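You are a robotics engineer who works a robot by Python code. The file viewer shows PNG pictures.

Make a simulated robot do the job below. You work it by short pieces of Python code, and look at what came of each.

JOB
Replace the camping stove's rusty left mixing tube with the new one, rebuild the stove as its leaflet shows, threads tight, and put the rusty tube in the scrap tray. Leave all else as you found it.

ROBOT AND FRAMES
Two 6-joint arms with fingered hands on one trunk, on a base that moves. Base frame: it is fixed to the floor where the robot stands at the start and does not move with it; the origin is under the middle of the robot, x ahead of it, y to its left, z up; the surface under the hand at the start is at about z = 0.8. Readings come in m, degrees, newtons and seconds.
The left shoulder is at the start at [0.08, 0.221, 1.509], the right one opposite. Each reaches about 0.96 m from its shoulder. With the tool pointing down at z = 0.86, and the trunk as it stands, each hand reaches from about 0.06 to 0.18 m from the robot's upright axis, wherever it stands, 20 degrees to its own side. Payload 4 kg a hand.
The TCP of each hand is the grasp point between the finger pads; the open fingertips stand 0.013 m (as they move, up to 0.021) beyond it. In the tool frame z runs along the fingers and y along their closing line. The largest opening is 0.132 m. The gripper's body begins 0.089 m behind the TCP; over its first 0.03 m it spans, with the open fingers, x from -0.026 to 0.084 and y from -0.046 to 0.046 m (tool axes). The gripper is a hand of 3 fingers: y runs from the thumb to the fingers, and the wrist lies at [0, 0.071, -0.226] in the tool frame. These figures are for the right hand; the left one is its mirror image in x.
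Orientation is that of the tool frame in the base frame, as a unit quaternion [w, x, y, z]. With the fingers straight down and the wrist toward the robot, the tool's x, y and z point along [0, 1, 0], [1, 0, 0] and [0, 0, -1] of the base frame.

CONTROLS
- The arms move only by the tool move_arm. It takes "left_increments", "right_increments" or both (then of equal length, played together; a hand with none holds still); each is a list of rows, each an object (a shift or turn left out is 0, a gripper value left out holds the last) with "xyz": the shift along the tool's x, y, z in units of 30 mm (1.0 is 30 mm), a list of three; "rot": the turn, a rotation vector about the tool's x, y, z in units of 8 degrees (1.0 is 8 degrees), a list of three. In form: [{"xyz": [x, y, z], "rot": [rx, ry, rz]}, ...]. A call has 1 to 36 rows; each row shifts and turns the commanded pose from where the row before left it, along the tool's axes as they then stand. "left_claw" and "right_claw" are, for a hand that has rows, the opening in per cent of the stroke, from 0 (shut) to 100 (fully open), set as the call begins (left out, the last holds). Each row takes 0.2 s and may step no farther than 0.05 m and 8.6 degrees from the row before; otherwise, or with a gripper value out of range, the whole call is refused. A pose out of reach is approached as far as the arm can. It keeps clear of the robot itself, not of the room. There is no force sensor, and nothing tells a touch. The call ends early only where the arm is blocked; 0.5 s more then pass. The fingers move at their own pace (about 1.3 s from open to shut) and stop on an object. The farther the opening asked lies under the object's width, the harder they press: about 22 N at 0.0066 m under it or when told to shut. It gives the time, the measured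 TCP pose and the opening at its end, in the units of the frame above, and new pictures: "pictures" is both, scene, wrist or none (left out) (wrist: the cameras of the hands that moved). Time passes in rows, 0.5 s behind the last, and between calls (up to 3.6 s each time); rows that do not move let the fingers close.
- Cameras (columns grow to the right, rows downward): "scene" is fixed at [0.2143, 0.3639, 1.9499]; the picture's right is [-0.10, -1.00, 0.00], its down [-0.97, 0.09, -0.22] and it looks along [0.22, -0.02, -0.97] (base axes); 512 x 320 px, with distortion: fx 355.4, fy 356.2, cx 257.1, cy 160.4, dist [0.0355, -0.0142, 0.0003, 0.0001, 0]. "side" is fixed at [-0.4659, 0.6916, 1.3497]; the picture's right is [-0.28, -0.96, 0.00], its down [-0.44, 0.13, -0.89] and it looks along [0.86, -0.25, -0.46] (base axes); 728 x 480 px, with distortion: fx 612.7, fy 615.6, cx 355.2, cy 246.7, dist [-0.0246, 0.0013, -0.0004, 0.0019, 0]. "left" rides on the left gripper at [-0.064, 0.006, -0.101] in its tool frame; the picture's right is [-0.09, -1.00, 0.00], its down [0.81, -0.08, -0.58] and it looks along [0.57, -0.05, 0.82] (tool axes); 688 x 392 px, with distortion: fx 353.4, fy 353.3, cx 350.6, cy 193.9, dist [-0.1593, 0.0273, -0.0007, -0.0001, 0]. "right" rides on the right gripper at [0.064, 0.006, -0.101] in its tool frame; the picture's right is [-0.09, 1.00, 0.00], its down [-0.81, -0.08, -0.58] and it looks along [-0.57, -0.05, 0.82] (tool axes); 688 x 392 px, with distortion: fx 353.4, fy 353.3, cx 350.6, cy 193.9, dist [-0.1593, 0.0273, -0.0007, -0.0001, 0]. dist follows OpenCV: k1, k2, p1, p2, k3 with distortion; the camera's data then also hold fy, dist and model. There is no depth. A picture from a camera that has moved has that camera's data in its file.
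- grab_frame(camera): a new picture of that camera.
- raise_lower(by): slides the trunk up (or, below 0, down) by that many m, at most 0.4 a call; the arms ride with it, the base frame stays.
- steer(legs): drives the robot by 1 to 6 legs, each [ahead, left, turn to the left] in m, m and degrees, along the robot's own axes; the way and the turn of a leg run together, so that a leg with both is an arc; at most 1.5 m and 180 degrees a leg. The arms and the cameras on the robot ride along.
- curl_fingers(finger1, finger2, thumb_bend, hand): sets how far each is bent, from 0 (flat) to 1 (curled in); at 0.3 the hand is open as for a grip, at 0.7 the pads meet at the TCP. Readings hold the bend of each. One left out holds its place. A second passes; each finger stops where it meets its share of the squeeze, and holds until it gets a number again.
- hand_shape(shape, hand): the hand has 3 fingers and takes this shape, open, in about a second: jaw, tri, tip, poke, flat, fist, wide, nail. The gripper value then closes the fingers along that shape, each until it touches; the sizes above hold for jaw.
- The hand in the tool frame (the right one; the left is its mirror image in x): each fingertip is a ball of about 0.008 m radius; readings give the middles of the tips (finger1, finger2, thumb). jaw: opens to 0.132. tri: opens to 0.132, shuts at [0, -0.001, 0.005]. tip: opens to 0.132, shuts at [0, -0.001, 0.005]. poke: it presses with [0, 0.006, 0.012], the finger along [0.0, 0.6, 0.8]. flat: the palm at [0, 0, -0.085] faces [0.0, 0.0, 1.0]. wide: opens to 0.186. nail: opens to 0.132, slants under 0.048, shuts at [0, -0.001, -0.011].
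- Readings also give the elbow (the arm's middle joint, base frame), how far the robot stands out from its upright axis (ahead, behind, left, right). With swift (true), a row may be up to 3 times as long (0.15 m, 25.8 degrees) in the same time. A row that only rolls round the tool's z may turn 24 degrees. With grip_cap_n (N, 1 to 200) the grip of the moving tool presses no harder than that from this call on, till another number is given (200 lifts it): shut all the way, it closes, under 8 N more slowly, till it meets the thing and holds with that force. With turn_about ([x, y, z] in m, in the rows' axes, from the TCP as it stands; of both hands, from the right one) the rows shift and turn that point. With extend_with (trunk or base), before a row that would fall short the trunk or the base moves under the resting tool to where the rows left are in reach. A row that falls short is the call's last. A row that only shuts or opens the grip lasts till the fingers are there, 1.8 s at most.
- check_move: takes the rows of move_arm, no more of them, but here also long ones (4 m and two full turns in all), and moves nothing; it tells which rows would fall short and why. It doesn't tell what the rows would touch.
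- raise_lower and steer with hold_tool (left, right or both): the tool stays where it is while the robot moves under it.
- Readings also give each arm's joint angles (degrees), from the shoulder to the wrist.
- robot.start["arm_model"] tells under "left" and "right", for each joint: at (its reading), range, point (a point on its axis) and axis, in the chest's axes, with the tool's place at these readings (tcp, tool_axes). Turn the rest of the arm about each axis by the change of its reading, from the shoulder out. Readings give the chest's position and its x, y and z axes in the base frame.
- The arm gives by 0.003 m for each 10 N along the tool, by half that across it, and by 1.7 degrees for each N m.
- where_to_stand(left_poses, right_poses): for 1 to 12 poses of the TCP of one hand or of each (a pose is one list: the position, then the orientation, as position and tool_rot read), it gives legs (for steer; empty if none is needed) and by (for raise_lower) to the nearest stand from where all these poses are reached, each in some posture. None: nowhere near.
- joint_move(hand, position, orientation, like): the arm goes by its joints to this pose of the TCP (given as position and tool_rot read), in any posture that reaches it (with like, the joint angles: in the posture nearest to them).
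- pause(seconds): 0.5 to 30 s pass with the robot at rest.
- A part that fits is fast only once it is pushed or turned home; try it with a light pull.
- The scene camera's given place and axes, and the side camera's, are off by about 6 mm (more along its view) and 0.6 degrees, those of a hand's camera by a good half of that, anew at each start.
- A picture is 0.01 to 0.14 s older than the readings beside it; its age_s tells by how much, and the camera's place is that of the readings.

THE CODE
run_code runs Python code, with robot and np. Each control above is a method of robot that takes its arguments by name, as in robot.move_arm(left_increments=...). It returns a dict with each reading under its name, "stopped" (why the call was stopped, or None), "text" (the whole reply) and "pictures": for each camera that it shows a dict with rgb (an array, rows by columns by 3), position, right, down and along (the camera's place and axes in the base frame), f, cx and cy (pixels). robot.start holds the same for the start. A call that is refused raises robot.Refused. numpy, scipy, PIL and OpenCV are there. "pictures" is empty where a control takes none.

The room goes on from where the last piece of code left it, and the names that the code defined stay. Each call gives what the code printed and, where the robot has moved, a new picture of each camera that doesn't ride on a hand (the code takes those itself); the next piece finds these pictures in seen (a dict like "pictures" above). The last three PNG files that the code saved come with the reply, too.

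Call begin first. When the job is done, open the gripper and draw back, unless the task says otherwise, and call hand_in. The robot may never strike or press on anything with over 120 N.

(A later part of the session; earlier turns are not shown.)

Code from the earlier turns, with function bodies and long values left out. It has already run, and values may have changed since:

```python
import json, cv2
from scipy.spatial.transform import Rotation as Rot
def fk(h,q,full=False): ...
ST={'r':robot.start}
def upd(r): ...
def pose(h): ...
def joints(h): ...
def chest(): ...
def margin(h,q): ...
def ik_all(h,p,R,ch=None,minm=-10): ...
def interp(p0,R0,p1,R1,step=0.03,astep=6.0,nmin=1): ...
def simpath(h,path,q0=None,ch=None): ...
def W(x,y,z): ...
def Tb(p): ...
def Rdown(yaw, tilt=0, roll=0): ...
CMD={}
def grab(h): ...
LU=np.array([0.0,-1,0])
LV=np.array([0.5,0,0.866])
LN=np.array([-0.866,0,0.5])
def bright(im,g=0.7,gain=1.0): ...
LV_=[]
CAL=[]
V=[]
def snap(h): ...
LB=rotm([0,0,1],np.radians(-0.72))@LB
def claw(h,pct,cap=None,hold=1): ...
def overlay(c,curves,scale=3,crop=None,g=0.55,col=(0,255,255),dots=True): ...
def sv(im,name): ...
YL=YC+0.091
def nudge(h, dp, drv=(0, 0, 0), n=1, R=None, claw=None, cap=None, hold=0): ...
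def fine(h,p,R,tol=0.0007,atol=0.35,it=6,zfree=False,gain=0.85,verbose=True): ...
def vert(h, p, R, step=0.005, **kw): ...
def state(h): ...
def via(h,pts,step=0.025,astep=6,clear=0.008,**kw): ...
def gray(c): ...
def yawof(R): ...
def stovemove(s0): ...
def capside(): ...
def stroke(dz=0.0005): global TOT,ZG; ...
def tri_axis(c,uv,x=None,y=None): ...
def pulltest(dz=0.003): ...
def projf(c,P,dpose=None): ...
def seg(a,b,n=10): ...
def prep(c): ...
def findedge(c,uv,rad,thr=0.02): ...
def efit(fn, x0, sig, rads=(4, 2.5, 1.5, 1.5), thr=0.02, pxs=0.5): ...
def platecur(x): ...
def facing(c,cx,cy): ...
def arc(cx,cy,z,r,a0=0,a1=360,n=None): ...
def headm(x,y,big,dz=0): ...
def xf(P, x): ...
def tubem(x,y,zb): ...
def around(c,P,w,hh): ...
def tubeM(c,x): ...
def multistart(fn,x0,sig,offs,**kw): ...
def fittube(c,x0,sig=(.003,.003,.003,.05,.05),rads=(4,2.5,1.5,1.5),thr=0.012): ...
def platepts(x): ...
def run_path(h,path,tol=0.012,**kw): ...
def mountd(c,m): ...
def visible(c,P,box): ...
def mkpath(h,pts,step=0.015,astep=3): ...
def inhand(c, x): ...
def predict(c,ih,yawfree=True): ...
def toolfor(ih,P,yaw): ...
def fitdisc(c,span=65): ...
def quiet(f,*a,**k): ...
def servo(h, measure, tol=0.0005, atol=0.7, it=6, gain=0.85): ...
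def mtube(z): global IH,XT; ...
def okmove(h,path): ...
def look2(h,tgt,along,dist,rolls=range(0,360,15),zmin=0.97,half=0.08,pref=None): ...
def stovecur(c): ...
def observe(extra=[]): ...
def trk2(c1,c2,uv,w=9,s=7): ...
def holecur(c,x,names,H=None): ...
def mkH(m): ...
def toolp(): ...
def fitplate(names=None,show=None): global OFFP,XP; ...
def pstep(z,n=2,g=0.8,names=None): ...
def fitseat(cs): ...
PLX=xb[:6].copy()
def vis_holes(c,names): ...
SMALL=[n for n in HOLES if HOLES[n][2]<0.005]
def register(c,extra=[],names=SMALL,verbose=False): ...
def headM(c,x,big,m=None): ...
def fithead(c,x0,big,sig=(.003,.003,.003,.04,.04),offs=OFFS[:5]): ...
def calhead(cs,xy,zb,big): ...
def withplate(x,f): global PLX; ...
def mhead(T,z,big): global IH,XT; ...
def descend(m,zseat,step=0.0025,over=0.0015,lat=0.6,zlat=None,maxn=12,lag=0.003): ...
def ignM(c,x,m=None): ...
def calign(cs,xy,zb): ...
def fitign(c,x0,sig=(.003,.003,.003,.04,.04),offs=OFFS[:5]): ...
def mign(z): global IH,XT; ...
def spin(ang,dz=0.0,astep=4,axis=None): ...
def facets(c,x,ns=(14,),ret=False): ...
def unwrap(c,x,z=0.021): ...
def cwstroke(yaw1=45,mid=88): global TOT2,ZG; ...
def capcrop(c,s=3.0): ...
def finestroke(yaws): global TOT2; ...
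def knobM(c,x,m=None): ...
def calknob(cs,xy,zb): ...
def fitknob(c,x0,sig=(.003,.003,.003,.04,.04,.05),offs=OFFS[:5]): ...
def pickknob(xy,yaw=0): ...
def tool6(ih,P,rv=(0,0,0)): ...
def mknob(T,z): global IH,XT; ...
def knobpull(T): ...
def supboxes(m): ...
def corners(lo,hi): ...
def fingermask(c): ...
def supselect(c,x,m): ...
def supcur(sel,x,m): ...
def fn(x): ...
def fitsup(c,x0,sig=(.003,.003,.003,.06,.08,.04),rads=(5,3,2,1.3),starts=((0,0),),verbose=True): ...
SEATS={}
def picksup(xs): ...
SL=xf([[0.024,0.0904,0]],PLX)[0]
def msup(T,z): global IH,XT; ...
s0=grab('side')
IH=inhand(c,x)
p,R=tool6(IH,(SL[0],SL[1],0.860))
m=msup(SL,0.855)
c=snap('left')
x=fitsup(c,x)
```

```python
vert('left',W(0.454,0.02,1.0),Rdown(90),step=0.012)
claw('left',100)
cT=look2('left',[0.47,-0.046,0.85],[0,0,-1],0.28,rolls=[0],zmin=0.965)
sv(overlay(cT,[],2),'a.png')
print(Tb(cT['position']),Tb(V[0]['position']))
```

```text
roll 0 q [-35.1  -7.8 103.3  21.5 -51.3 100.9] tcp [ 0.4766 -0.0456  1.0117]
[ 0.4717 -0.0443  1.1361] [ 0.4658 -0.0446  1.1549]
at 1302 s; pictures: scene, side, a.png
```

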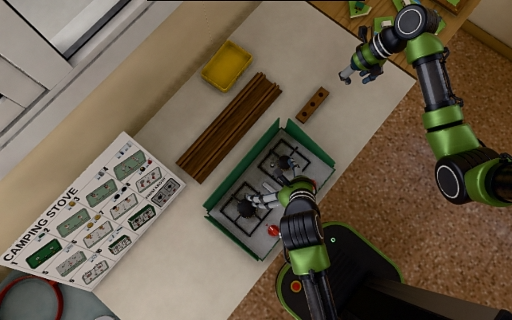

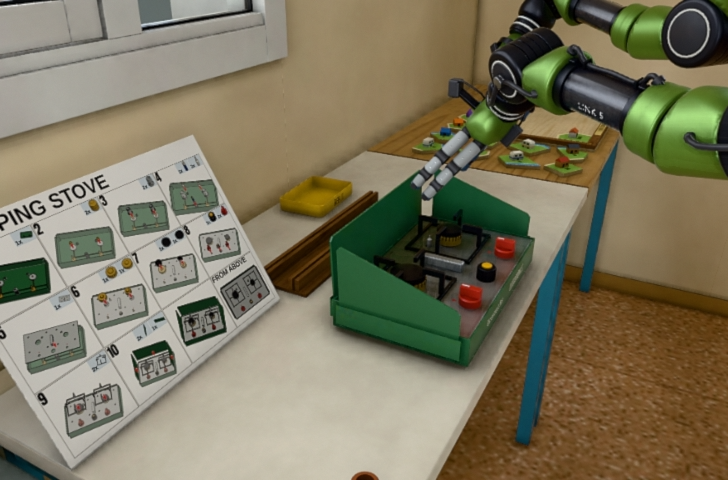

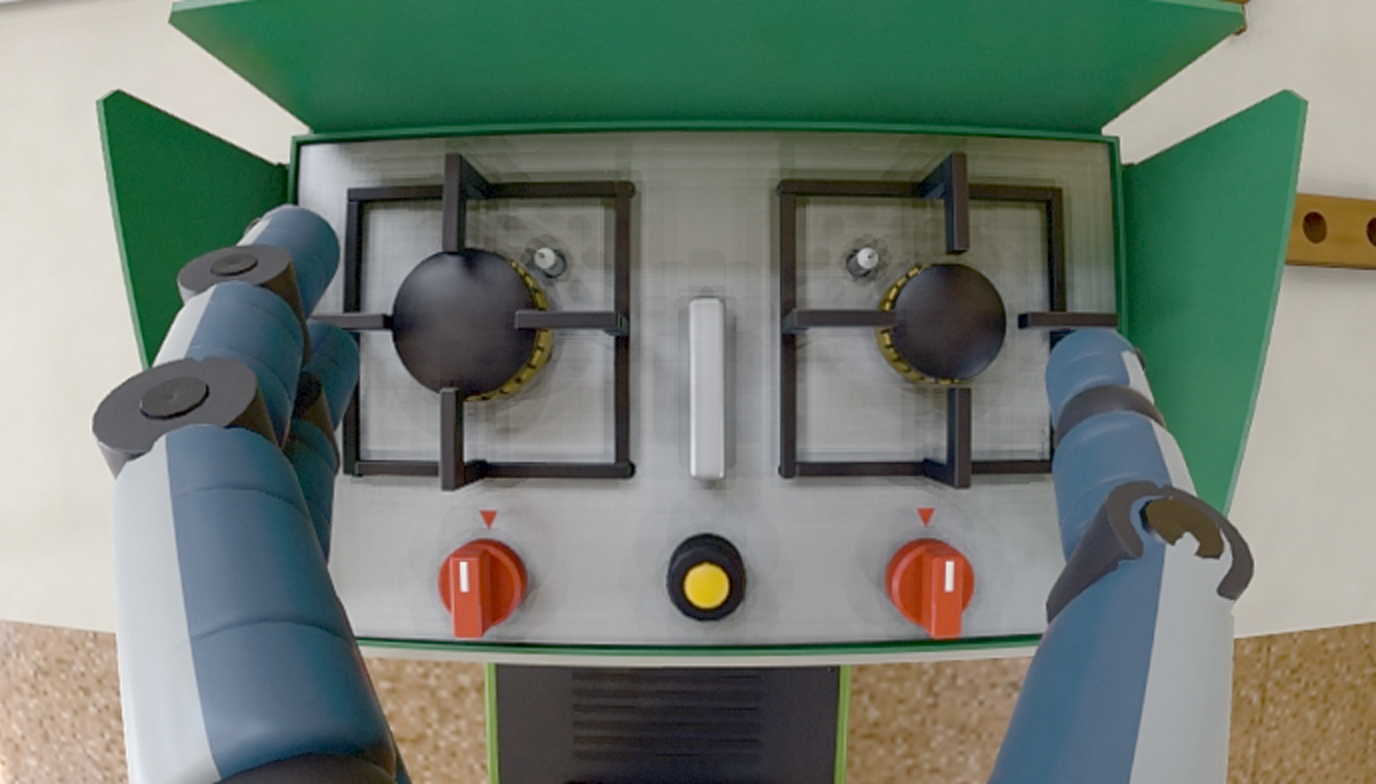

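```python
import os,glob
for k,v in list(globals().items()):
    try:
        if isinstance(v,dict) and 'rgb' in v: print(k,Tb(v['position']).round(2),Tb(v['along']).round(2))
        elif isinstance(v,(list,tuple)) and len(v) and isinstance(v[0],dict) and 'rgb' in v[0]: print(k,[(Tb(u['position']).round(2),Tb(u['along']).round(2)) for u in v])
    except Exception as e: pass
print(glob.glob('*.png'));print(LB,LU,LV,LN)
```

```text
S0 [0.41 0.1  1.95] [ 0.14 -0.17 -0.97]
D0 [0.16 0.82 1.35] [ 0.42 -0.78 -0.46]
ch [ 0.46 -0.13  1.04] [-0.59 -0.04 -0.81]
c [0.52 0.05 1.07] [-0.57 -0.06 -0.82]
LV_ [(array([0.63, 0.42, 1.05]), array([ 0.86, -0.02, -0.5 ])), (array([0.63, 0.22, 1.05]), array([ 0.86, -0.02, -0.5 ])), (array([0.58, 0.22, 0.96]), array([ 0.86, -0.01, -0.5 ])), (array([0.58, 0.42, 0.96]), array([ 0.86, -0.01, -0.5 ]))]
CAL [(array([0.54, 0.32, 1.06]), array([ 0.86, -0.01, -0.5 ])), (array([0.56, 0.32, 1.05]), array([ 0.87, -0.02, -0.5 ])), (array([0.56, 0.32, 1.06]), array([ 0.87, -0.01, -0.5 ])), (array([0.55, 0.32, 1.06]), array([ 0.87, -0.01, -0.5 ])), (array([0.56, 0.32, 1.06]), array([ 0.86, -0.01, -0.5 ])), (array([0.56, 0.24, 1.05]), array([ 0.82,  0.33, -0.47])), (array([0.59, 0.24, 1.11]), array([ 0.66,  0.32, -0.68])), (array([0.56, 0.43, 1.11]), array([ 0.71, -0.35, -0.61])), (array([0.56, 0.32, 1.06]), array([ 0.87, -0.01, -0.5 ])), (array([0.56, 0.32, 1.05]), array([ 0.86, -0.01, -0.5 ])), (array([0.52, 0.32, 1.01]), array([ 0.97, -0.01, -0.26]))]
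V [(array([ 0.47, -0.04,  1.15]), array([ 0.01, -0.  , -1.  ])), (array([0.36, 0.06, 1.06]), array([ 0.36, -0.58, -0.73])), (array([ 0.53, -0.04,  1.1 ]), array([-0.57, -0.05, -0.82])), (array([0.54, 0.09, 1.1 ]), array([-0.37, -0.44, -0.82])), (array([ 0.47, -0.05,  1.14]), array([ 0.,  0., -1.])), (array([0.35, 0.11, 1.09]), array([ 0.47, -0.31, -0.83])), (array([ 0.47, -0.04,  1.14]), array([-0., -0., -1.])), (array([0.35, 0.11, 1.09]), array([ 0.47, -0.32, -0.82])), (array([ 0.47, -0.04,  1.14]), array([ 0., -0., -1.])), (array([ 0.47, -0.05,  1.14]), array([ 0., -0., -1.])), (array([0.35, 0.09, 1.09]), array([ 0.41, -0.37, -0.83]))]
U [(array([ 0.47, -0.05,  1.14]), array([ 0.,  0., -1.])), (array([0.35, 0.11, 1.09]), array([ 0.47, -0.31, -0.83]))]
c1 [0.64 0.41 0.98] [-0.57 -0.06 -0.82]
c2 [0.56 0.43 0.93] [-0.51 -0.25 -0.82]
c0 [0.48 0.5  0.92] [-0.4  -0.41 -0.82]
c3 [ 0.45 -0.01  0.97] [-0.48 -0.32 -0.82]
s0 [0.16 0.82 1.35] [ 0.42 -0.78 -0.46]
c4 [0.44 0.   0.97] [-0.4  -0.42 -0.82]
a [0.44 0.   0.97] [-0.4  -0.41 -0.82]
b [ 0.45 -0.09  0.97] [-0.44  0.36 -0.82]
o [0.35 0.17 1.17] [ 0.31 -0.51 -0.8 ]
s1 [0.16 0.82 1.35] [ 0.42 -0.78 -0.46]
s2 [0.16 0.82 1.35] [ 0.42 -0.78 -0.46]
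T [(array([ 0.54, -0.46,  1.06]), array([-0.47, -0.33, -0.82])), (array([ 0.55, -0.53,  1.02]), array([-0.53,  0.24, -0.82])), (array([ 0.59, -0.5 ,  0.99]), array([-0.57, -0.05, -0.82]))]
U2 [(array([ 0.47, -0.04,  1.14]), array([-0., -0., -1.])), (array([0.35, 0.11, 1.09]), array([ 0.47, -0.32, -0.82]))]
RV [(array([ 0.57, -0.12,  1.09]), array([-0.47,  0.33, -0.82])), (array([ 0.59, -0.05,  1.08]), array([-0.57,  0.04, -0.82])), (array([0.53, 0.01, 1.07]), array([-0.52, -0.24, -0.82])), (array([ 0.57, -0.05,  1.03]), array([-0.57,  0.05, -0.82]))]
U3 [(array([ 0.47, -0.04,  1.14]), array([ 0., -0., -1.]))]
J1 [0.56 0.04 1.06] [-0.57  0.05 -0.82]
J2 [0.55 0.03 1.06] [-0.56  0.08 -0.82]
J3 [0.55 0.01 1.02] [-0.49  0.28 -0.82]
JS [(array([0.56, 0.04, 1.06]), array([-0.57,  0.05, -0.82])), (array([0.55, 0.03, 1.06]), array([-0.56,  0.08, -0.82])), (array([0.55, 0.01, 1.02]), array([-0.49,  0.28, -0.82]))]
U4 [(array([ 0.47, -0.05,  1.14]), array([ 0., -0., -1.])), (array([0.35, 0.09, 1.09]), array([ 0.41, -0.37, -0.83]))]
O0 [0.35 0.17 1.17] [ 0.31 -0.51 -0.81]
U5 [(array([ 0.47, -0.05,  1.13]), array([ 0.01, -0.  , -1.  ])), (array([0.35, 0.11, 1.09]), array([ 0.46, -0.31, -0.83]))]
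ca [0.5  0.36 0.97] [-0.57 -0.06 -0.82]
cb [ 0.46 -0.06  0.97] [-0.57  0.14 -0.81]
cc [ 0.45 -0.09  0.97] [-0.45  0.38 -0.81]
cs [(array([0.67, 0.41, 1.01]), array([-0.57, -0.06, -0.82])), (array([0.64, 0.41, 0.98]), array([-0.57, -0.06, -0.82])), (array([0.64, 0.41, 0.95]), array([-0.57, -0.06, -0.82]))]
cA [ 0.45 -0.09  0.97] [-0.44  0.37 -0.82]
cB [ 0.46 -0.04  1.03] [-0.57 -0.06 -0.82]
kk [0.5  0.26 0.93] [-0.57 -0.05 -0.82]
sa [0.67 0.41 1.01] [-0.57 -0.06 -0.82]
sb [0.64 0.41 0.98] [-0.57 -0.06 -0.82]
cT [ 0.47 -0.04  1.14] [ 0.  0. -1.]
['u0.png', 'a.png', 'c.png', 'scene.png', 'left.png', 'u1.png', 'side.png', 'b.png', 'right.png']
[0.7067 0.5262 0.8   ] [ 0. -1.  0.] [0.5   0.    0.866] [-0.866  0.     0.5  ]
at 1302 s; pictures: none, as the robot has not moved
```

```python
sv(overlay(CAL[0],[],2.4,g=0.9),'a.png');sv(overlay(LV_[2],[],2.4,g=0.9),'b.png');sv(overlay(LV_[1],[],2.4,g=0.9),'c.png')
```

```text
at 1302 s; pictures: a.png, b.png, c.png
```

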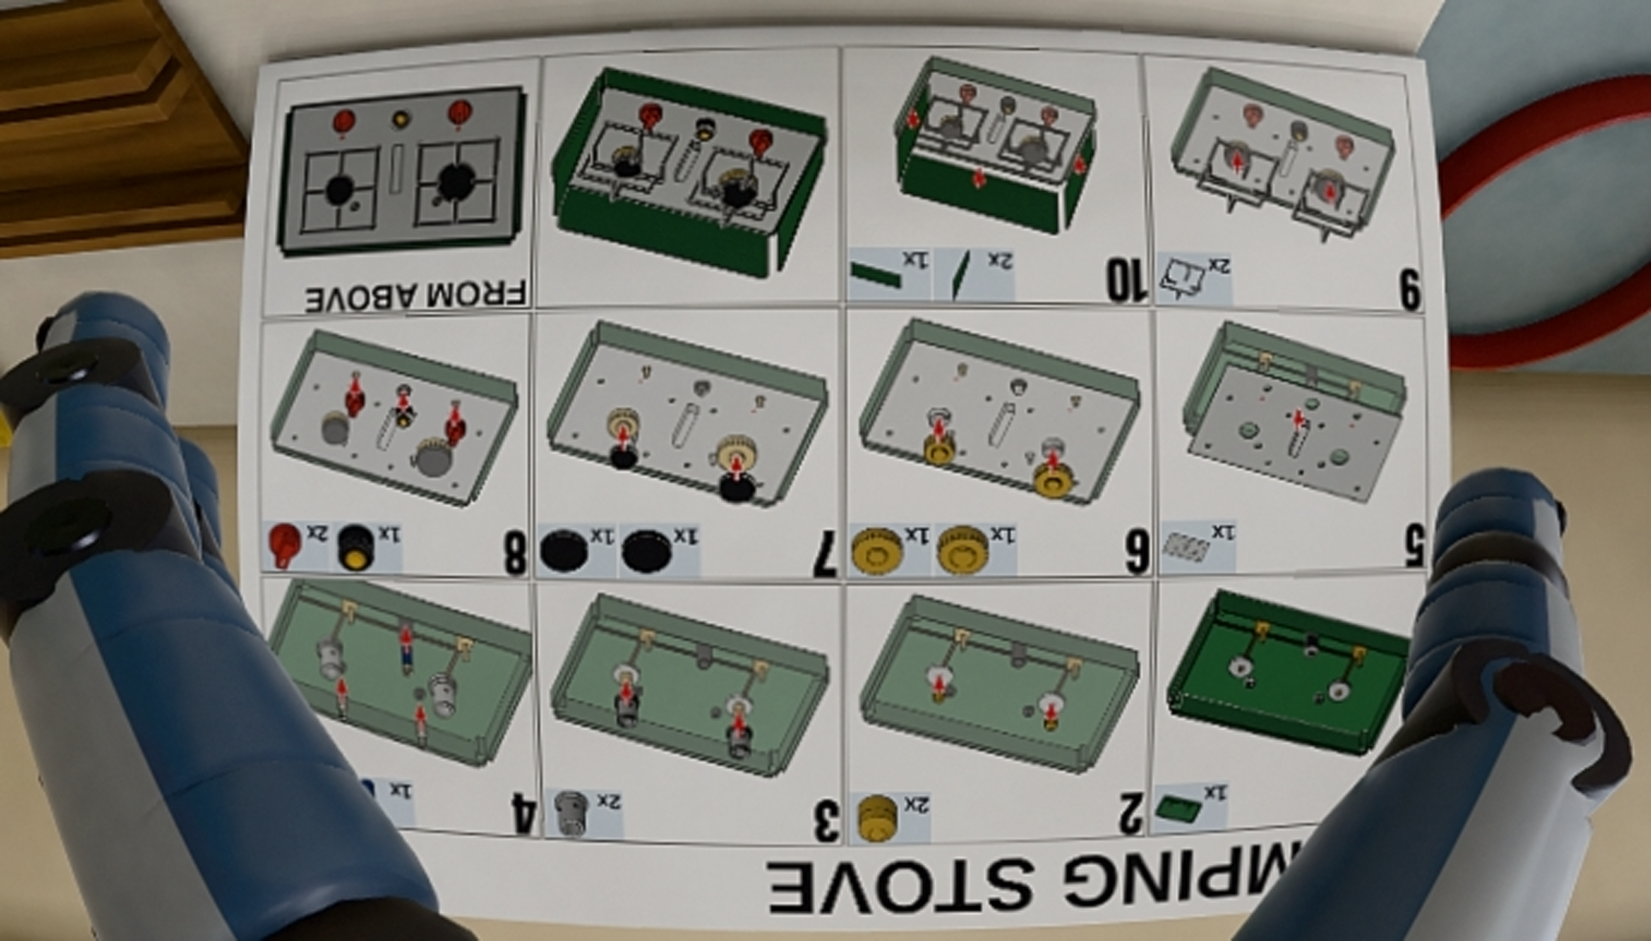

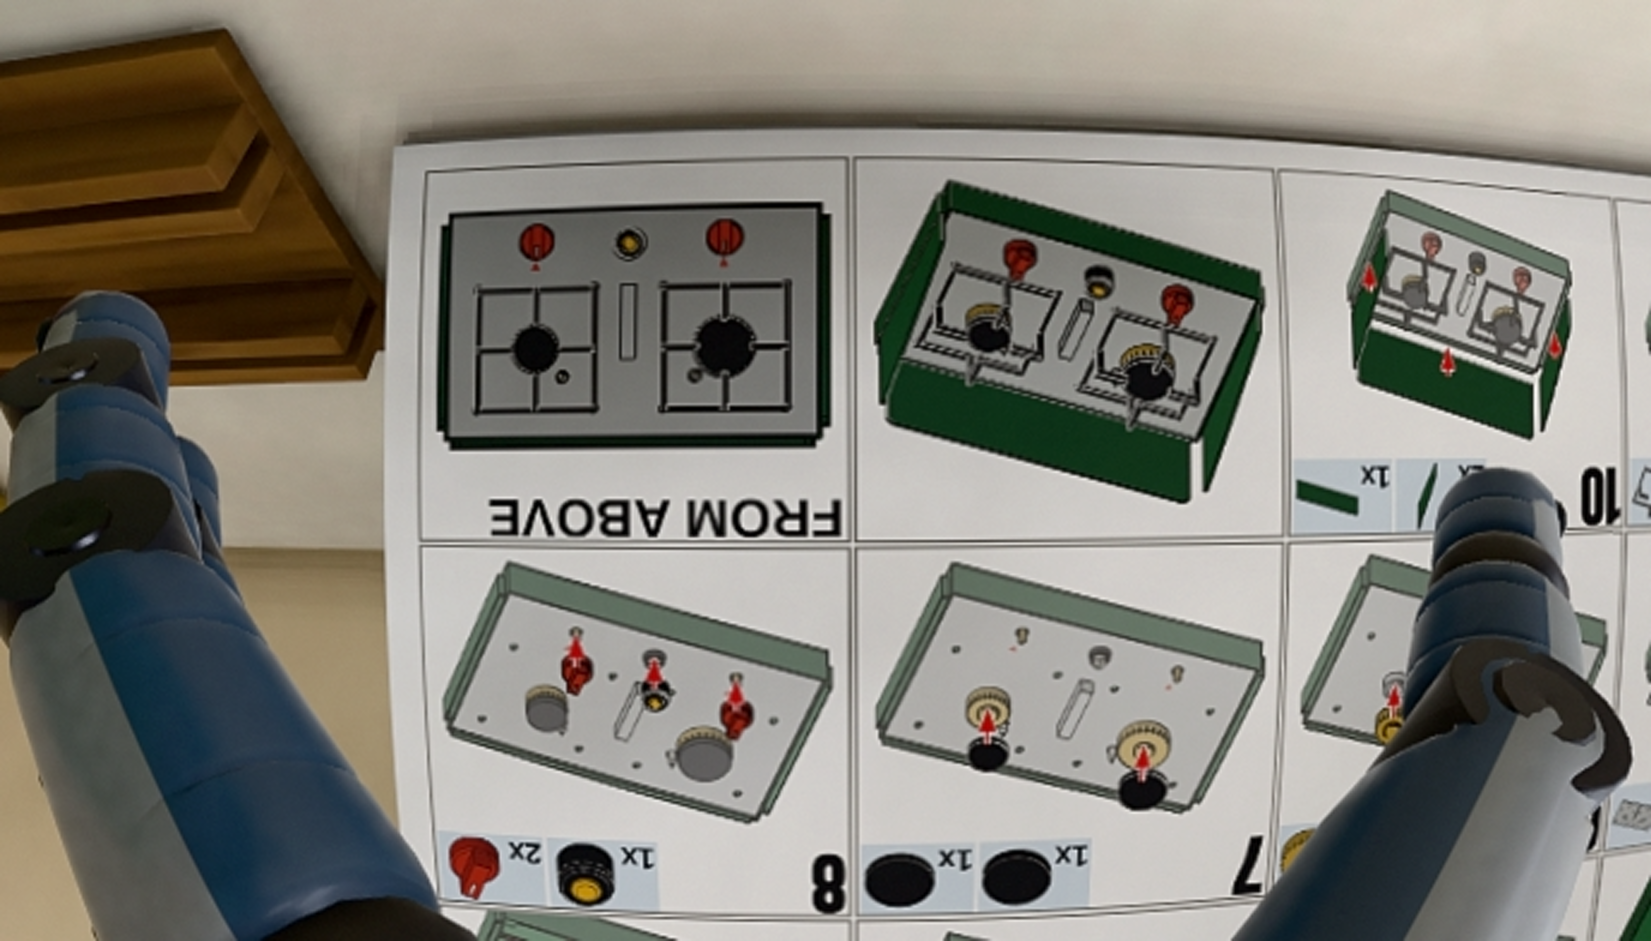

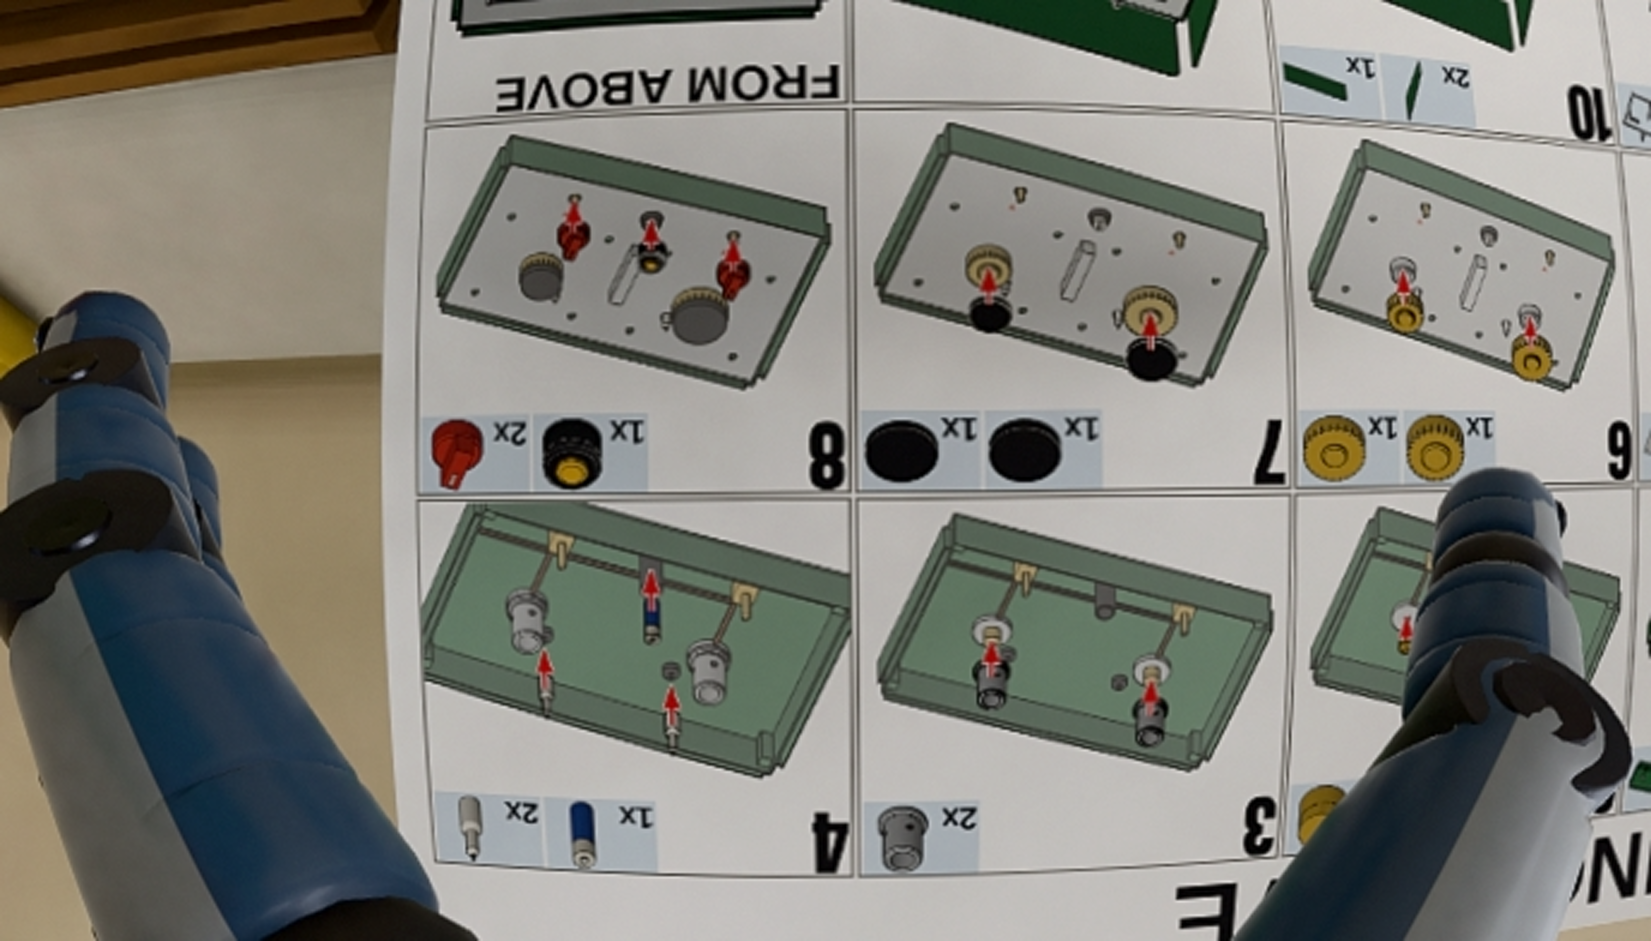

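```python
print(chest(),Tb(chest()[0]));print({k:v for k,v in ST['r'].items() if k not in('text','pictures')})
s=grab('scene');sv(cv2.resize(bright(s['rgb'],0.7)[0:200,60:340],None,fx=5,fy=5,interpolation=cv2.INTER_CUBIC),'a.png')
```

```text
(array([0.0007, 0.0032, 1.5831]), array([[ 0.7179, -0.6961,  0.0017],
       [ 0.6961,  0.7179,  0.0005],
       [-0.0016,  0.0008,  1.    ]])) [0.0028 0.0018 1.5831]
{'stopped': None, 'time_s': 1301.8, 'left_position': [0.3672, 0.3086, 1.011], 'left_tool_rot': [0.272, -0.322, 0.897, 0.13], 'left_opening': 0.1315, 'left_shape': 'jaw', 'left_bend': [0.3, 0.3, 0.29], 'left_fingertips': [[-0.012, 0.0738, 0.0054], [0.0119, 0.0737, 0.0048], [-0.0005, -0.0747, 0.0037]], 'left_joint angles': [-35.1, -7.8, 0.0, 103.3, 21.5, -51.3, 100.9], 'left_elbow': [-0.111, 0.2145, 1.2079], 'right_position': [0.6354, 0.046, 1.0202], 'right_tool_rot': [-0.001, 0.996, 0.09, 0.0], 'right_opening': 0.0284, 'right_shape': 'jaw', 'right_bend': [0.62, 0.61, 0.61], 'right_fingertips': [[0.0118, 0.0224, 0.0046], [-0.0129, 0.0227, 0.006], [0.0005, -0.0241, 0.0036]], 'right_joint angles': [34.2, 9.7, 0.0, 91.3, 40.7, -98.6, 96.8], 'right_elbow': [0.3084, -0.0828, 1.2203], "left joints allow a turn about the tool's z of": [300.0, -40.0], 'trunk travel left (down, up)': [-0.835, 0.005], 'robot x, y, heading': [-0.0017, -0.0002, 44.2], 'stands out': [0.564, 0.29, 0.319, 0.538], 'chest position': [0.0007, 0.0032, 1.5831], 'chest axes': [[0.7179, 0.6961, -0.0016], [-0.6961, 0.7179, 0.0008], [0.0017, 0.0005, 1.0]]}
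at 1302 s; pictures: a.png
```

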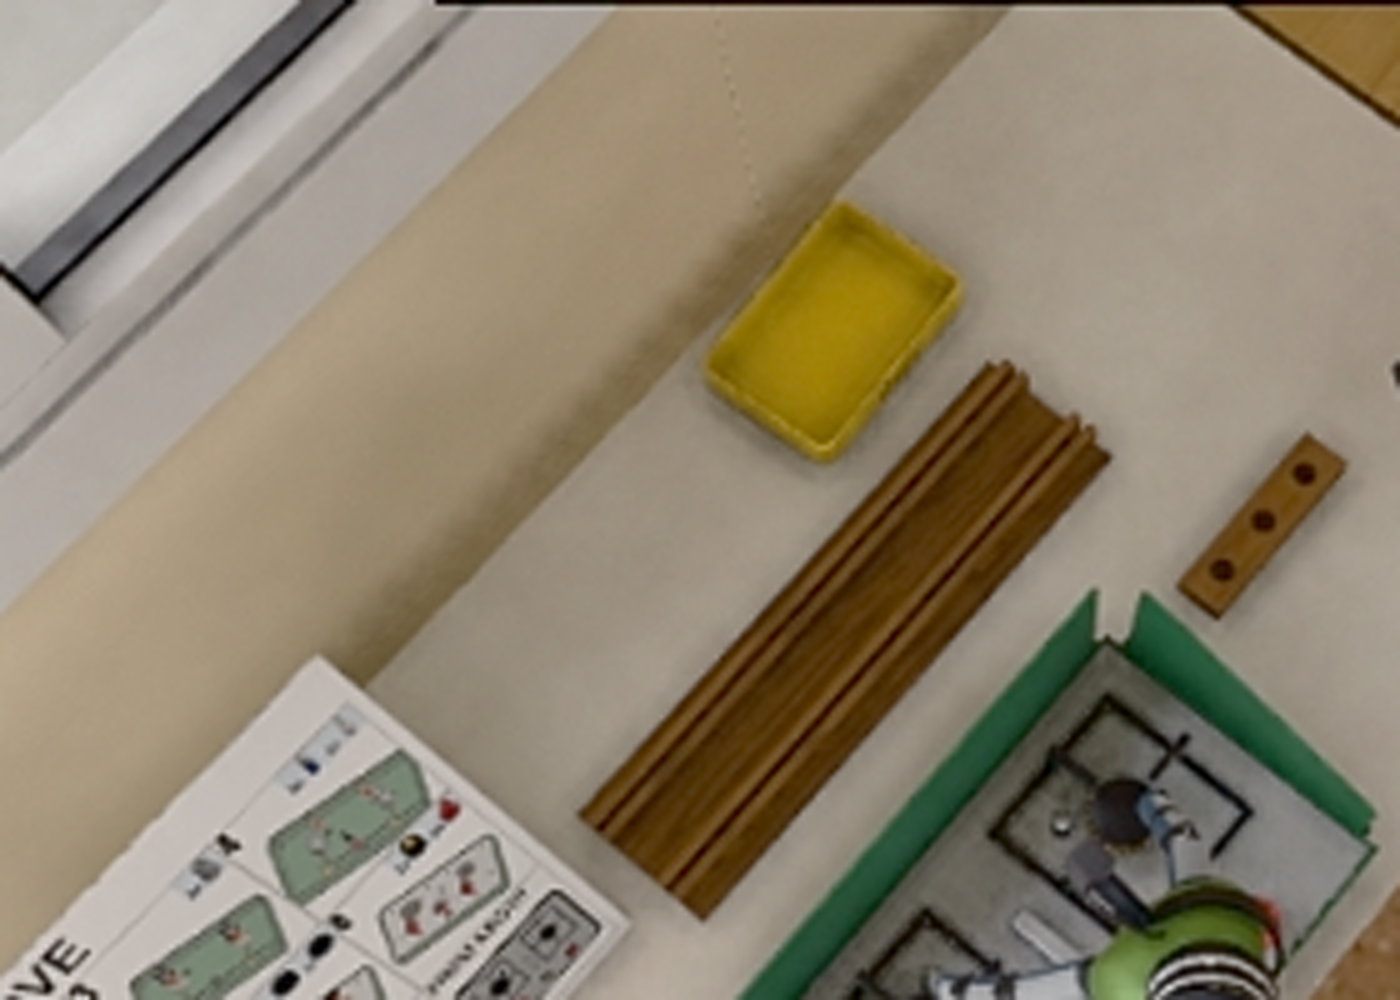

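```python
def Rp(pitch,yaw=90):
    ax=W(-np.sin(np.radians(yaw-90)),np.cos(np.radians(yaw-90)),0)
    return Rot.from_rotvec(-np.radians(pitch)*ax).as_matrix()@Rdown(yaw)
print(Tb(Rp(25)[:,2]))
cp,cR=chest()
for pitch in (0,15,25,35):
    for tz in (1.583,1.5,1.45):
        s=ik_all('left',W(0.38,0.415,0.839),Rp(pitch,100),ch=(np.r_[cp[:2],tz],cR),minm=2);s=[q for q in s if q[4]<0]
        print('pick',pitch,tz,[(q.round(0),round(margin('left',q))) for q in s])
for pitch in (0,15,25,35):
    for by in (-0.3,-0.48):
        for tz in (1.3,1.4,1.5):
            ch=(W(0.0,by,tz),cR);s=ik_all('left',W(0.863,-0.29,0.843),Rp(pitch),ch=ch,minm=2);s=[q for q in s if q[4]<0]
            for q in s:
                pts=ch[0]+fk('left',q,True)[2]@cR.T
                print('put',pitch,by,tz,q.round(0),round(margin('left',q)),'elbow',Tb(pts[2]).round(2),'wrist',Tb(pts[4]).round(2))
```

```text
[ 0.4226 -0.     -0.9063]
pick 0 1.583 [(array([ 44.,   6.,  64.,  33., -94.,  53.]), 21)]
pick 0 1.5 [(array([  44.,    2.,   84.,   34., -107.,   61.]), 8)]
pick 0 1.45 []
pick 15 1.583 [(array([ 49.,  -1.,  71.,  39., -89.,  39.]), 26)]
pick 15 1.5 [(array([  49.,   -5.,   90.,   40., -100.,   48.]), 15)]
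pick 15 1.45 [(array([  49.,   -6.,  100.,   41., -107.,   54.]), 8)]
pick 25 1.583 [(array([ 54.,  -4.,  72.,  44., -85.,  28.]), 30)]
pick 25 1.5 [(array([ 54.,  -9.,  92.,  44., -96.,  38.]), 19)]
pick 25 1.45 [(array([  53.,  -10.,  101.,   45., -102.,   44.]), 13)]
pick 35 1.583 [(array([ 58.,  -6.,  70.,  50., -83.,  15.]), 32)]
pick 35 1.5 [(array([ 58., -12.,  91.,  49., -93.,  26.]), 22)]
pick 35 1.45 [(array([ 58., -14., 101.,  50., -98.,  33.]), 17)]
put 35 -0.48 1.3 [  5.  52.  32.  49. -63.  58.] 30 elbow [ 0.4  -0.24  1.1 ] wrist [ 0.73 -0.22  1.03]
at 1302 s; pictures: none, as the robot has not moved
```

```python
for hd in (-25,-35):
  for by in (-0.3,-0.38):
    cR2=Rot.from_rotvec([0,0,np.radians(hd)]).as_matrix()@cR
    for pitch in (20,30):
        for tz in (1.35,1.42,1.5):
            ch=(W(0.0,by,tz),cR2);s=ik_all('left',W(0.858,-0.29,0.843),Rp(pitch),ch=ch,minm=2);s=[q for q in s if q[4]<0]
            for q in s:
                pts=ch[0]+fk('left',q,True)[2]@cR2.T
                print('put',hd,by,pitch,tz,q.round(0),round(margin('left',q)),'elbow',Tb(pts[2]).round(2),'wrist',Tb(pts[4]).round(2))
s=grab('scene');sv(cv2.resize(bright(s['rgb'],0.6),None,fx=2.8,fy=2.8,interpolation=cv2.INTER_CUBIC),'a.png')
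```

```text
put -25 -0.3 20 1.35 [ 18.  42.  46.  40. -69.  82.] 44 elbow [ 0.44 -0.17  1.1 ] wrist [ 0.78 -0.22  1.06]
put -25 -0.3 30 1.35 [ 18.  34.  58.  41. -64.  78.] 51 elbow [ 0.41 -0.17  1.06] wrist [ 0.75 -0.22  1.04]
put -25 -0.3 30 1.42 [ 18.  38.  39.  47. -53.  66.] 37 elbow [ 0.42 -0.17  1.15] wrist [ 0.75 -0.22  1.04]
put -25 -0.38 20 1.35 [ 26.  41.  49.  42. -75.  77.] 40 elbow [ 0.44 -0.22  1.09] wrist [ 0.78 -0.22  1.06]
put -25 -0.38 20 1.42 [ 26.  48.  24.  47. -61.  63.] 22 elbow [ 0.47 -0.22  1.2 ] wrist [ 0.78 -0.22  1.06]
put -25 -0.38 30 1.35 [ 26.  33.  60.  43. -69.  72.] 46 elbow [ 0.4  -0.22  1.06] wrist [ 0.75 -0.22  1.04]
put -25 -0.38 30 1.42 [ 26.  36.  43.  48. -59.  61.] 41 elbow [ 0.42 -0.22  1.14] wrist [ 0.75 -0.22  1.04]
put -35 -0.3 20 1.35 [ 31.  36.  59.  40. -75.  84.] 40 elbow [ 0.44 -0.19  1.07] wrist [ 0.78 -0.22  1.06]
put -35 -0.3 20 1.42 [ 31.  38.  42.  43. -64.  74.] 40 elbow [ 0.45 -0.19  1.15] wrist [ 0.78 -0.22  1.06]
put -35 -0.3 30 1.35 [ 31.  29.  67.  41. -68.  78.] 47 elbow [ 0.4  -0.19  1.04] wrist [ 0.75 -0.22  1.04]
put -35 -0.3 30 1.42 [ 31.  30.  53.  45. -59.  69.] 51 elbow [ 0.41 -0.19  1.12] wrist [ 0.75 -0.22  1.04]
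put -35 -0.38 20 1.35 [ 39.  35.  59.  42. -80.  78.] 35 elbow [ 0.44 -0.23  1.07] wrist [ 0.78 -0.22  1.06]
put -35 -0.38 20 1.42 [ 39.  38.  43.  44. -70.  68.] 41 elbow [ 0.45 -0.23  1.15] wrist [ 0.78 -0.22  1.06]
put -35 -0.38 30 1.35 [ 39.  28.  68.  43. -74.  72.] 41 elbow [ 0.4  -0.24  1.04] wrist [ 0.75 -0.22  1.04]
put -35 -0.38 30 1.42 [ 39.  30.  53.  47. -65.  62.] 50 elbow [ 0.41 -0.24  1.11] wrist [ 0.75 -0.22  1.04]
at 1302 s; pictures: a.png
```

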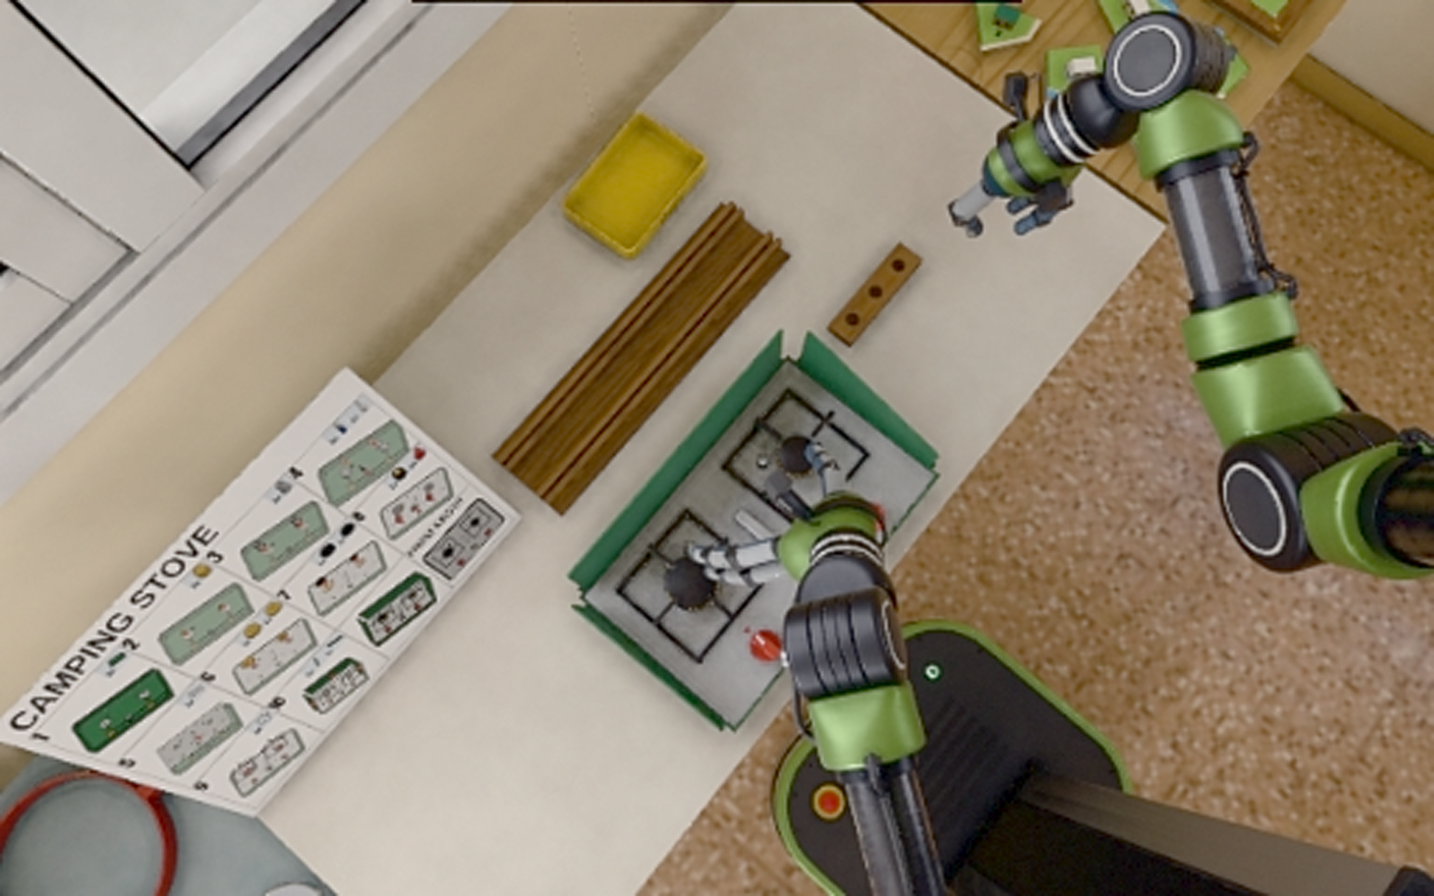

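```python
cR2=Rot.from_rotvec([0,0,np.radians(-35)]).as_matrix()@cR
for tz in (1.38,1.41,1.44):
    for z in (0.843,0.92):
        print(tz,z,[(q.round(0),round(margin('left',q))) for q in ik_all('left',W(0.858,-0.29,z),Rp(18),ch=(W(0,-0.32,tz),cR2),minm=2) if q[4]<0])
claw('left',36)
RG=Rp(18,90)
via('left',[(W(0.46,0.2,1.01),RG),(W(0.40,0.415,0.99),RG)],step=0.025)
pg=W(0.3799,0.4151,0.8345)-RG[:,2]*0.0045-RG[:,1]*0.0012;print(Tb(pg))
vert('left',pg+[0,0,0.045],RG,step=0.012)
c=snap('left');xt=fittube(c,[0.3799,0.4151,0.8014],sig=(.003,.003,.0007,.01,.01))
sv(overlay(c,tubeM(c,xt),2),'a.png');print(joints('left'))
```

```text
1.38 0.843 [(array([ 33.,  37.,  51.,  41., -73.,  79.]), 42)]
1.38 0.92 [(array([ 33.,  37.,  64.,  39., -83.,  88.]), 32)]
1.41 0.843 [(array([ 33.,  39.,  43.,  43., -68.,  75.]), 41)]
1.41 0.92 [(array([ 33.,  37.,  60.,  40., -79.,  85.]), 36)]
1.44 0.843 [(array([ 33.,  42.,  31.,  45., -62.,  69.]), 29)]
1.44 0.92 [(array([ 33.,  37.,  54.,  41., -75.,  82.]), 40)]
[0.3785 0.4139 0.8388]
tube bottom [0.3794 0.4148 0.7999] tilt [ 0.3 -0.6] {'n': 58, 'of': 58, 'rms': 0.11} rel tcp mm [ -0.9   1.7 -86. ]
[  50.5   -3.5   82.2   37.4 -100.4   34. ]
at 1312 s; pictures: scene, side, a.png
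```

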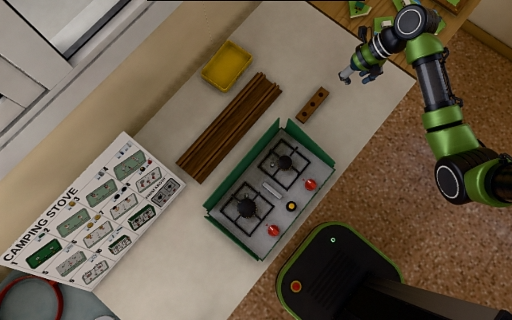

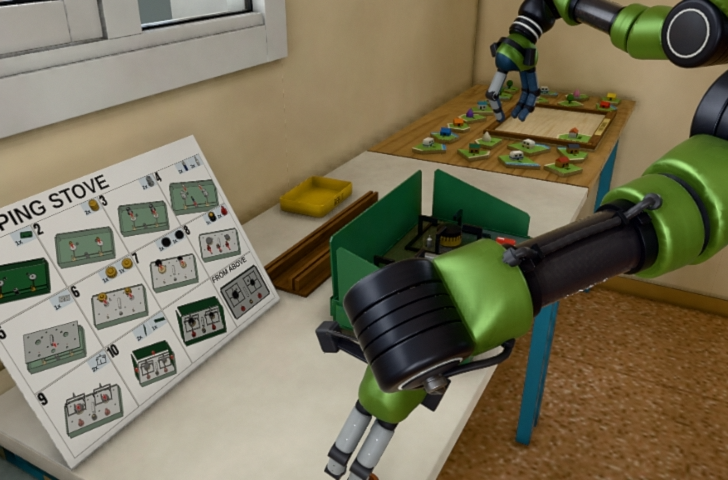

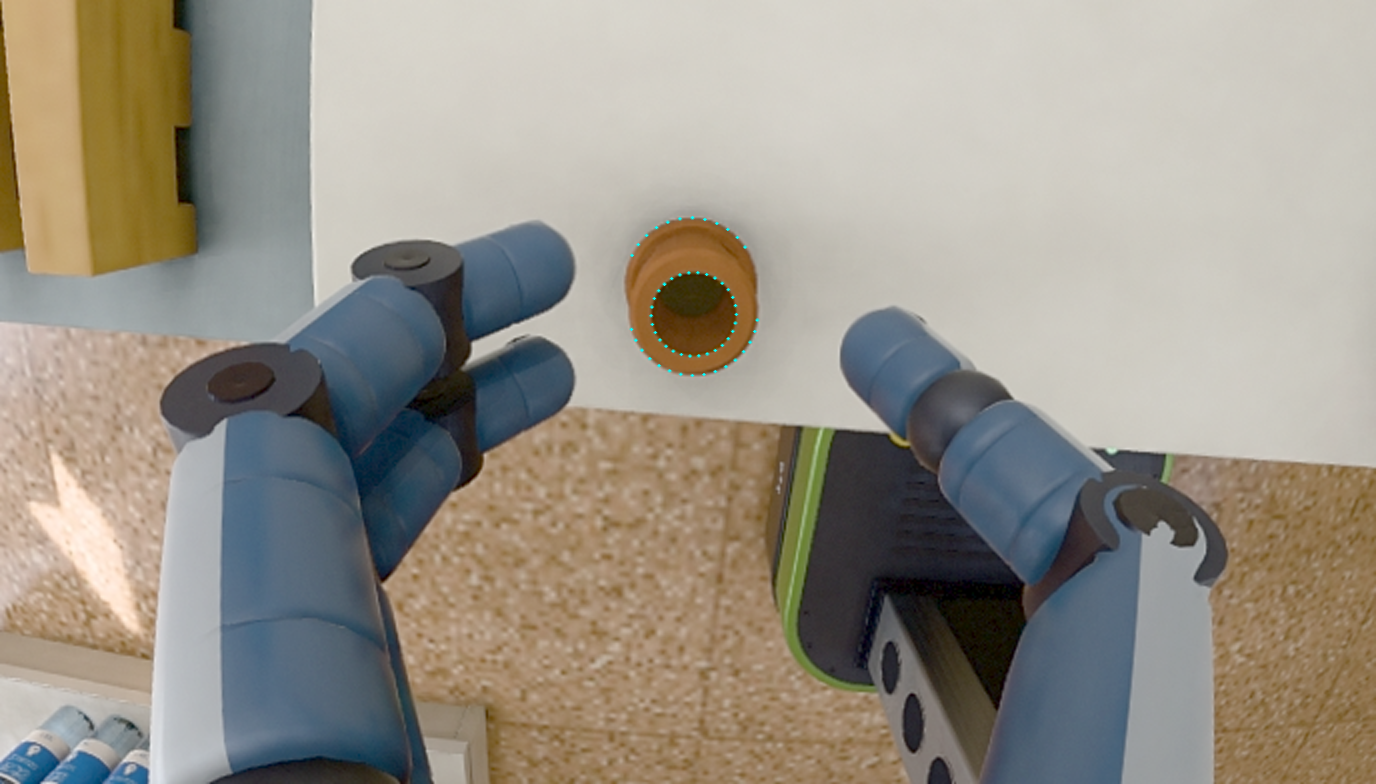

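```python
pg=W(xt[0],xt[1],0.8345)-RG[:,2]*0.0045-RG[:,1]*0.0012
vert('left',pg,RG);c=fine('left',pg,RG,tol=0.0008,it=3)
xt=fittube(c,xt)
claw('left',0);upd(robot.pause(seconds=0.5));state('left')
c=snap('left');xt=fittube(c,xt);IH=inhand(c,xt)
nudge('left',(0,0,0.04),n=8);c=snap('left');xt=fittube(c,predict(c,IH));IH=inhand(c,xt);state('left')
sv(overlay(c,tubeM(c,xt),2),'a.png')
```

```text
left fine it 2 at [0.3783 0.4139 0.838 ] err mm [ 0.3  0.2 -0.8] deg [-0.19  0.06 -0.35] q [ 51.   -0.3  70.1  36.7 -94.1  27.8]
tube bottom [0.3795 0.4143 0.801 ] tilt [ 0.2 -0.5] {'n': 58, 'of': 58, 'rms': 0.11} rel tcp mm [  1.2   0.4 -37. ]
left open 0.0234 bend [0.64, 0.63, 0.64] tips [[-0.0121, 0.0188, 0.0061], [0.0122, 0.0192, 0.005], [0.0005, -0.0196, 0.003]] tcp [0.3791 0.4136 0.838 ]
tube bottom [0.3812 0.4152 0.8012] tilt [-1.8 -2.5] {'n': 56, 'of': 58, 'rms': 0.13} rel tcp mm [  1.9   1.6 -36.4]
tube bottom [0.3794 0.4163 0.8433] tilt [-1.7 -3. ] {'n': 57, 'of': 58, 'rms': 0.17} rel tcp mm [  2.3   1.7 -36.3]
left open 0.0234 bend [0.64, 0.63, 0.64] tips [[-0.0121, 0.0188, 0.0061], [0.0122, 0.0192, 0.005], [0.0005, -0.0196, 0.003]] tcp [0.3771 0.4151 0.8804]
at 1320 s; pictures: scene, side, a.png
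```

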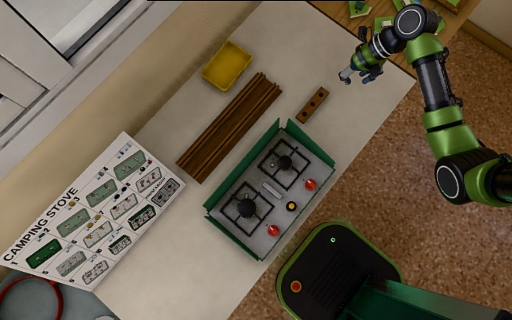

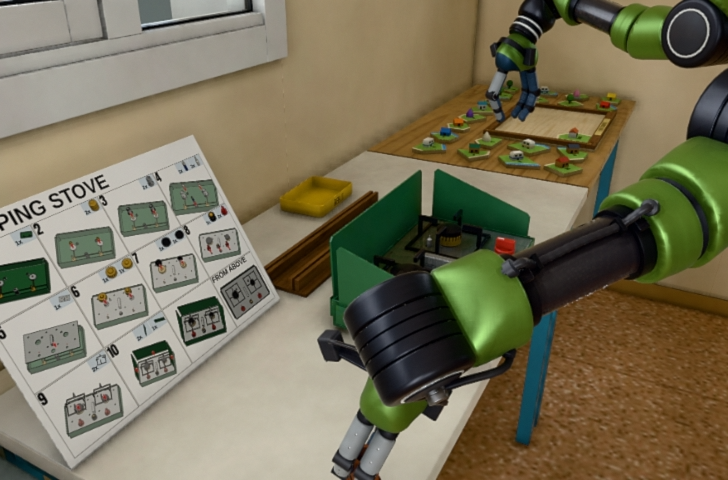

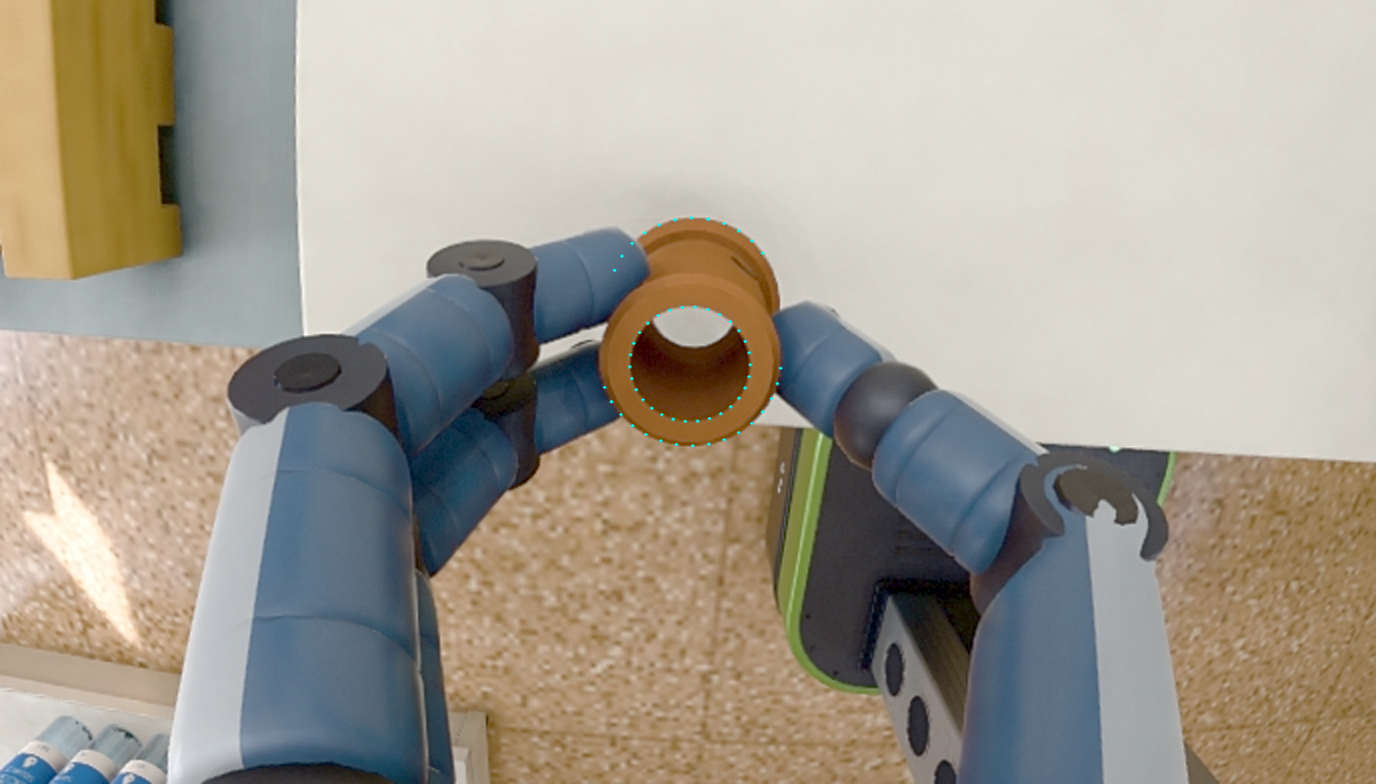

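```python
path=interp(*pose('left'),W(0.42,0.40,0.96),RG,0.02,6)+interp(W(0.42,0.40,0.96),RG,W(0.52,0.33,1.035),RG,0.02,6)
s=simpath('left',path);print(s['ok'],s['margin'],s['q'])
if s['margin']>3:
    via('left',[(W(0.42,0.40,0.96),RG),(W(0.52,0.33,1.035),RG)],step=0.02)
    r=upd(robot.steer(legs=[[0,-0.32,0]]));CMD.pop('left',None);CMD.pop('right',None)
    print(r['stopped'],r['robot x, y, heading'],Tb(chest()[0]),r['stands out']);state('left');state('right')
```

```text
True 8.885483333615525 [  27.1401    4.3836   98.1389   44.3742 -103.0688   67.8372]
None [0.2164, -0.2281, 44.0] [-0.0038 -0.3129  1.5836] [0.564, 0.29, 0.471, 0.535]
left open 0.0234 bend [0.64, 0.63, 0.64] tips [[-0.0121, 0.0188, 0.0061], [0.0122, 0.0192, 0.005], [0.0005, -0.0196, 0.003]] tcp [0.5128 0.013  1.0331]
right open 0.0284 bend [0.62, 0.61, 0.61] tips [[0.0118, 0.0224, 0.0046], [-0.0129, 0.0227, 0.006], [0.0005, -0.0241, 0.0036]] tcp [ 0.4738 -0.7352  1.0204]
at 1326 s; pictures: scene, side
```

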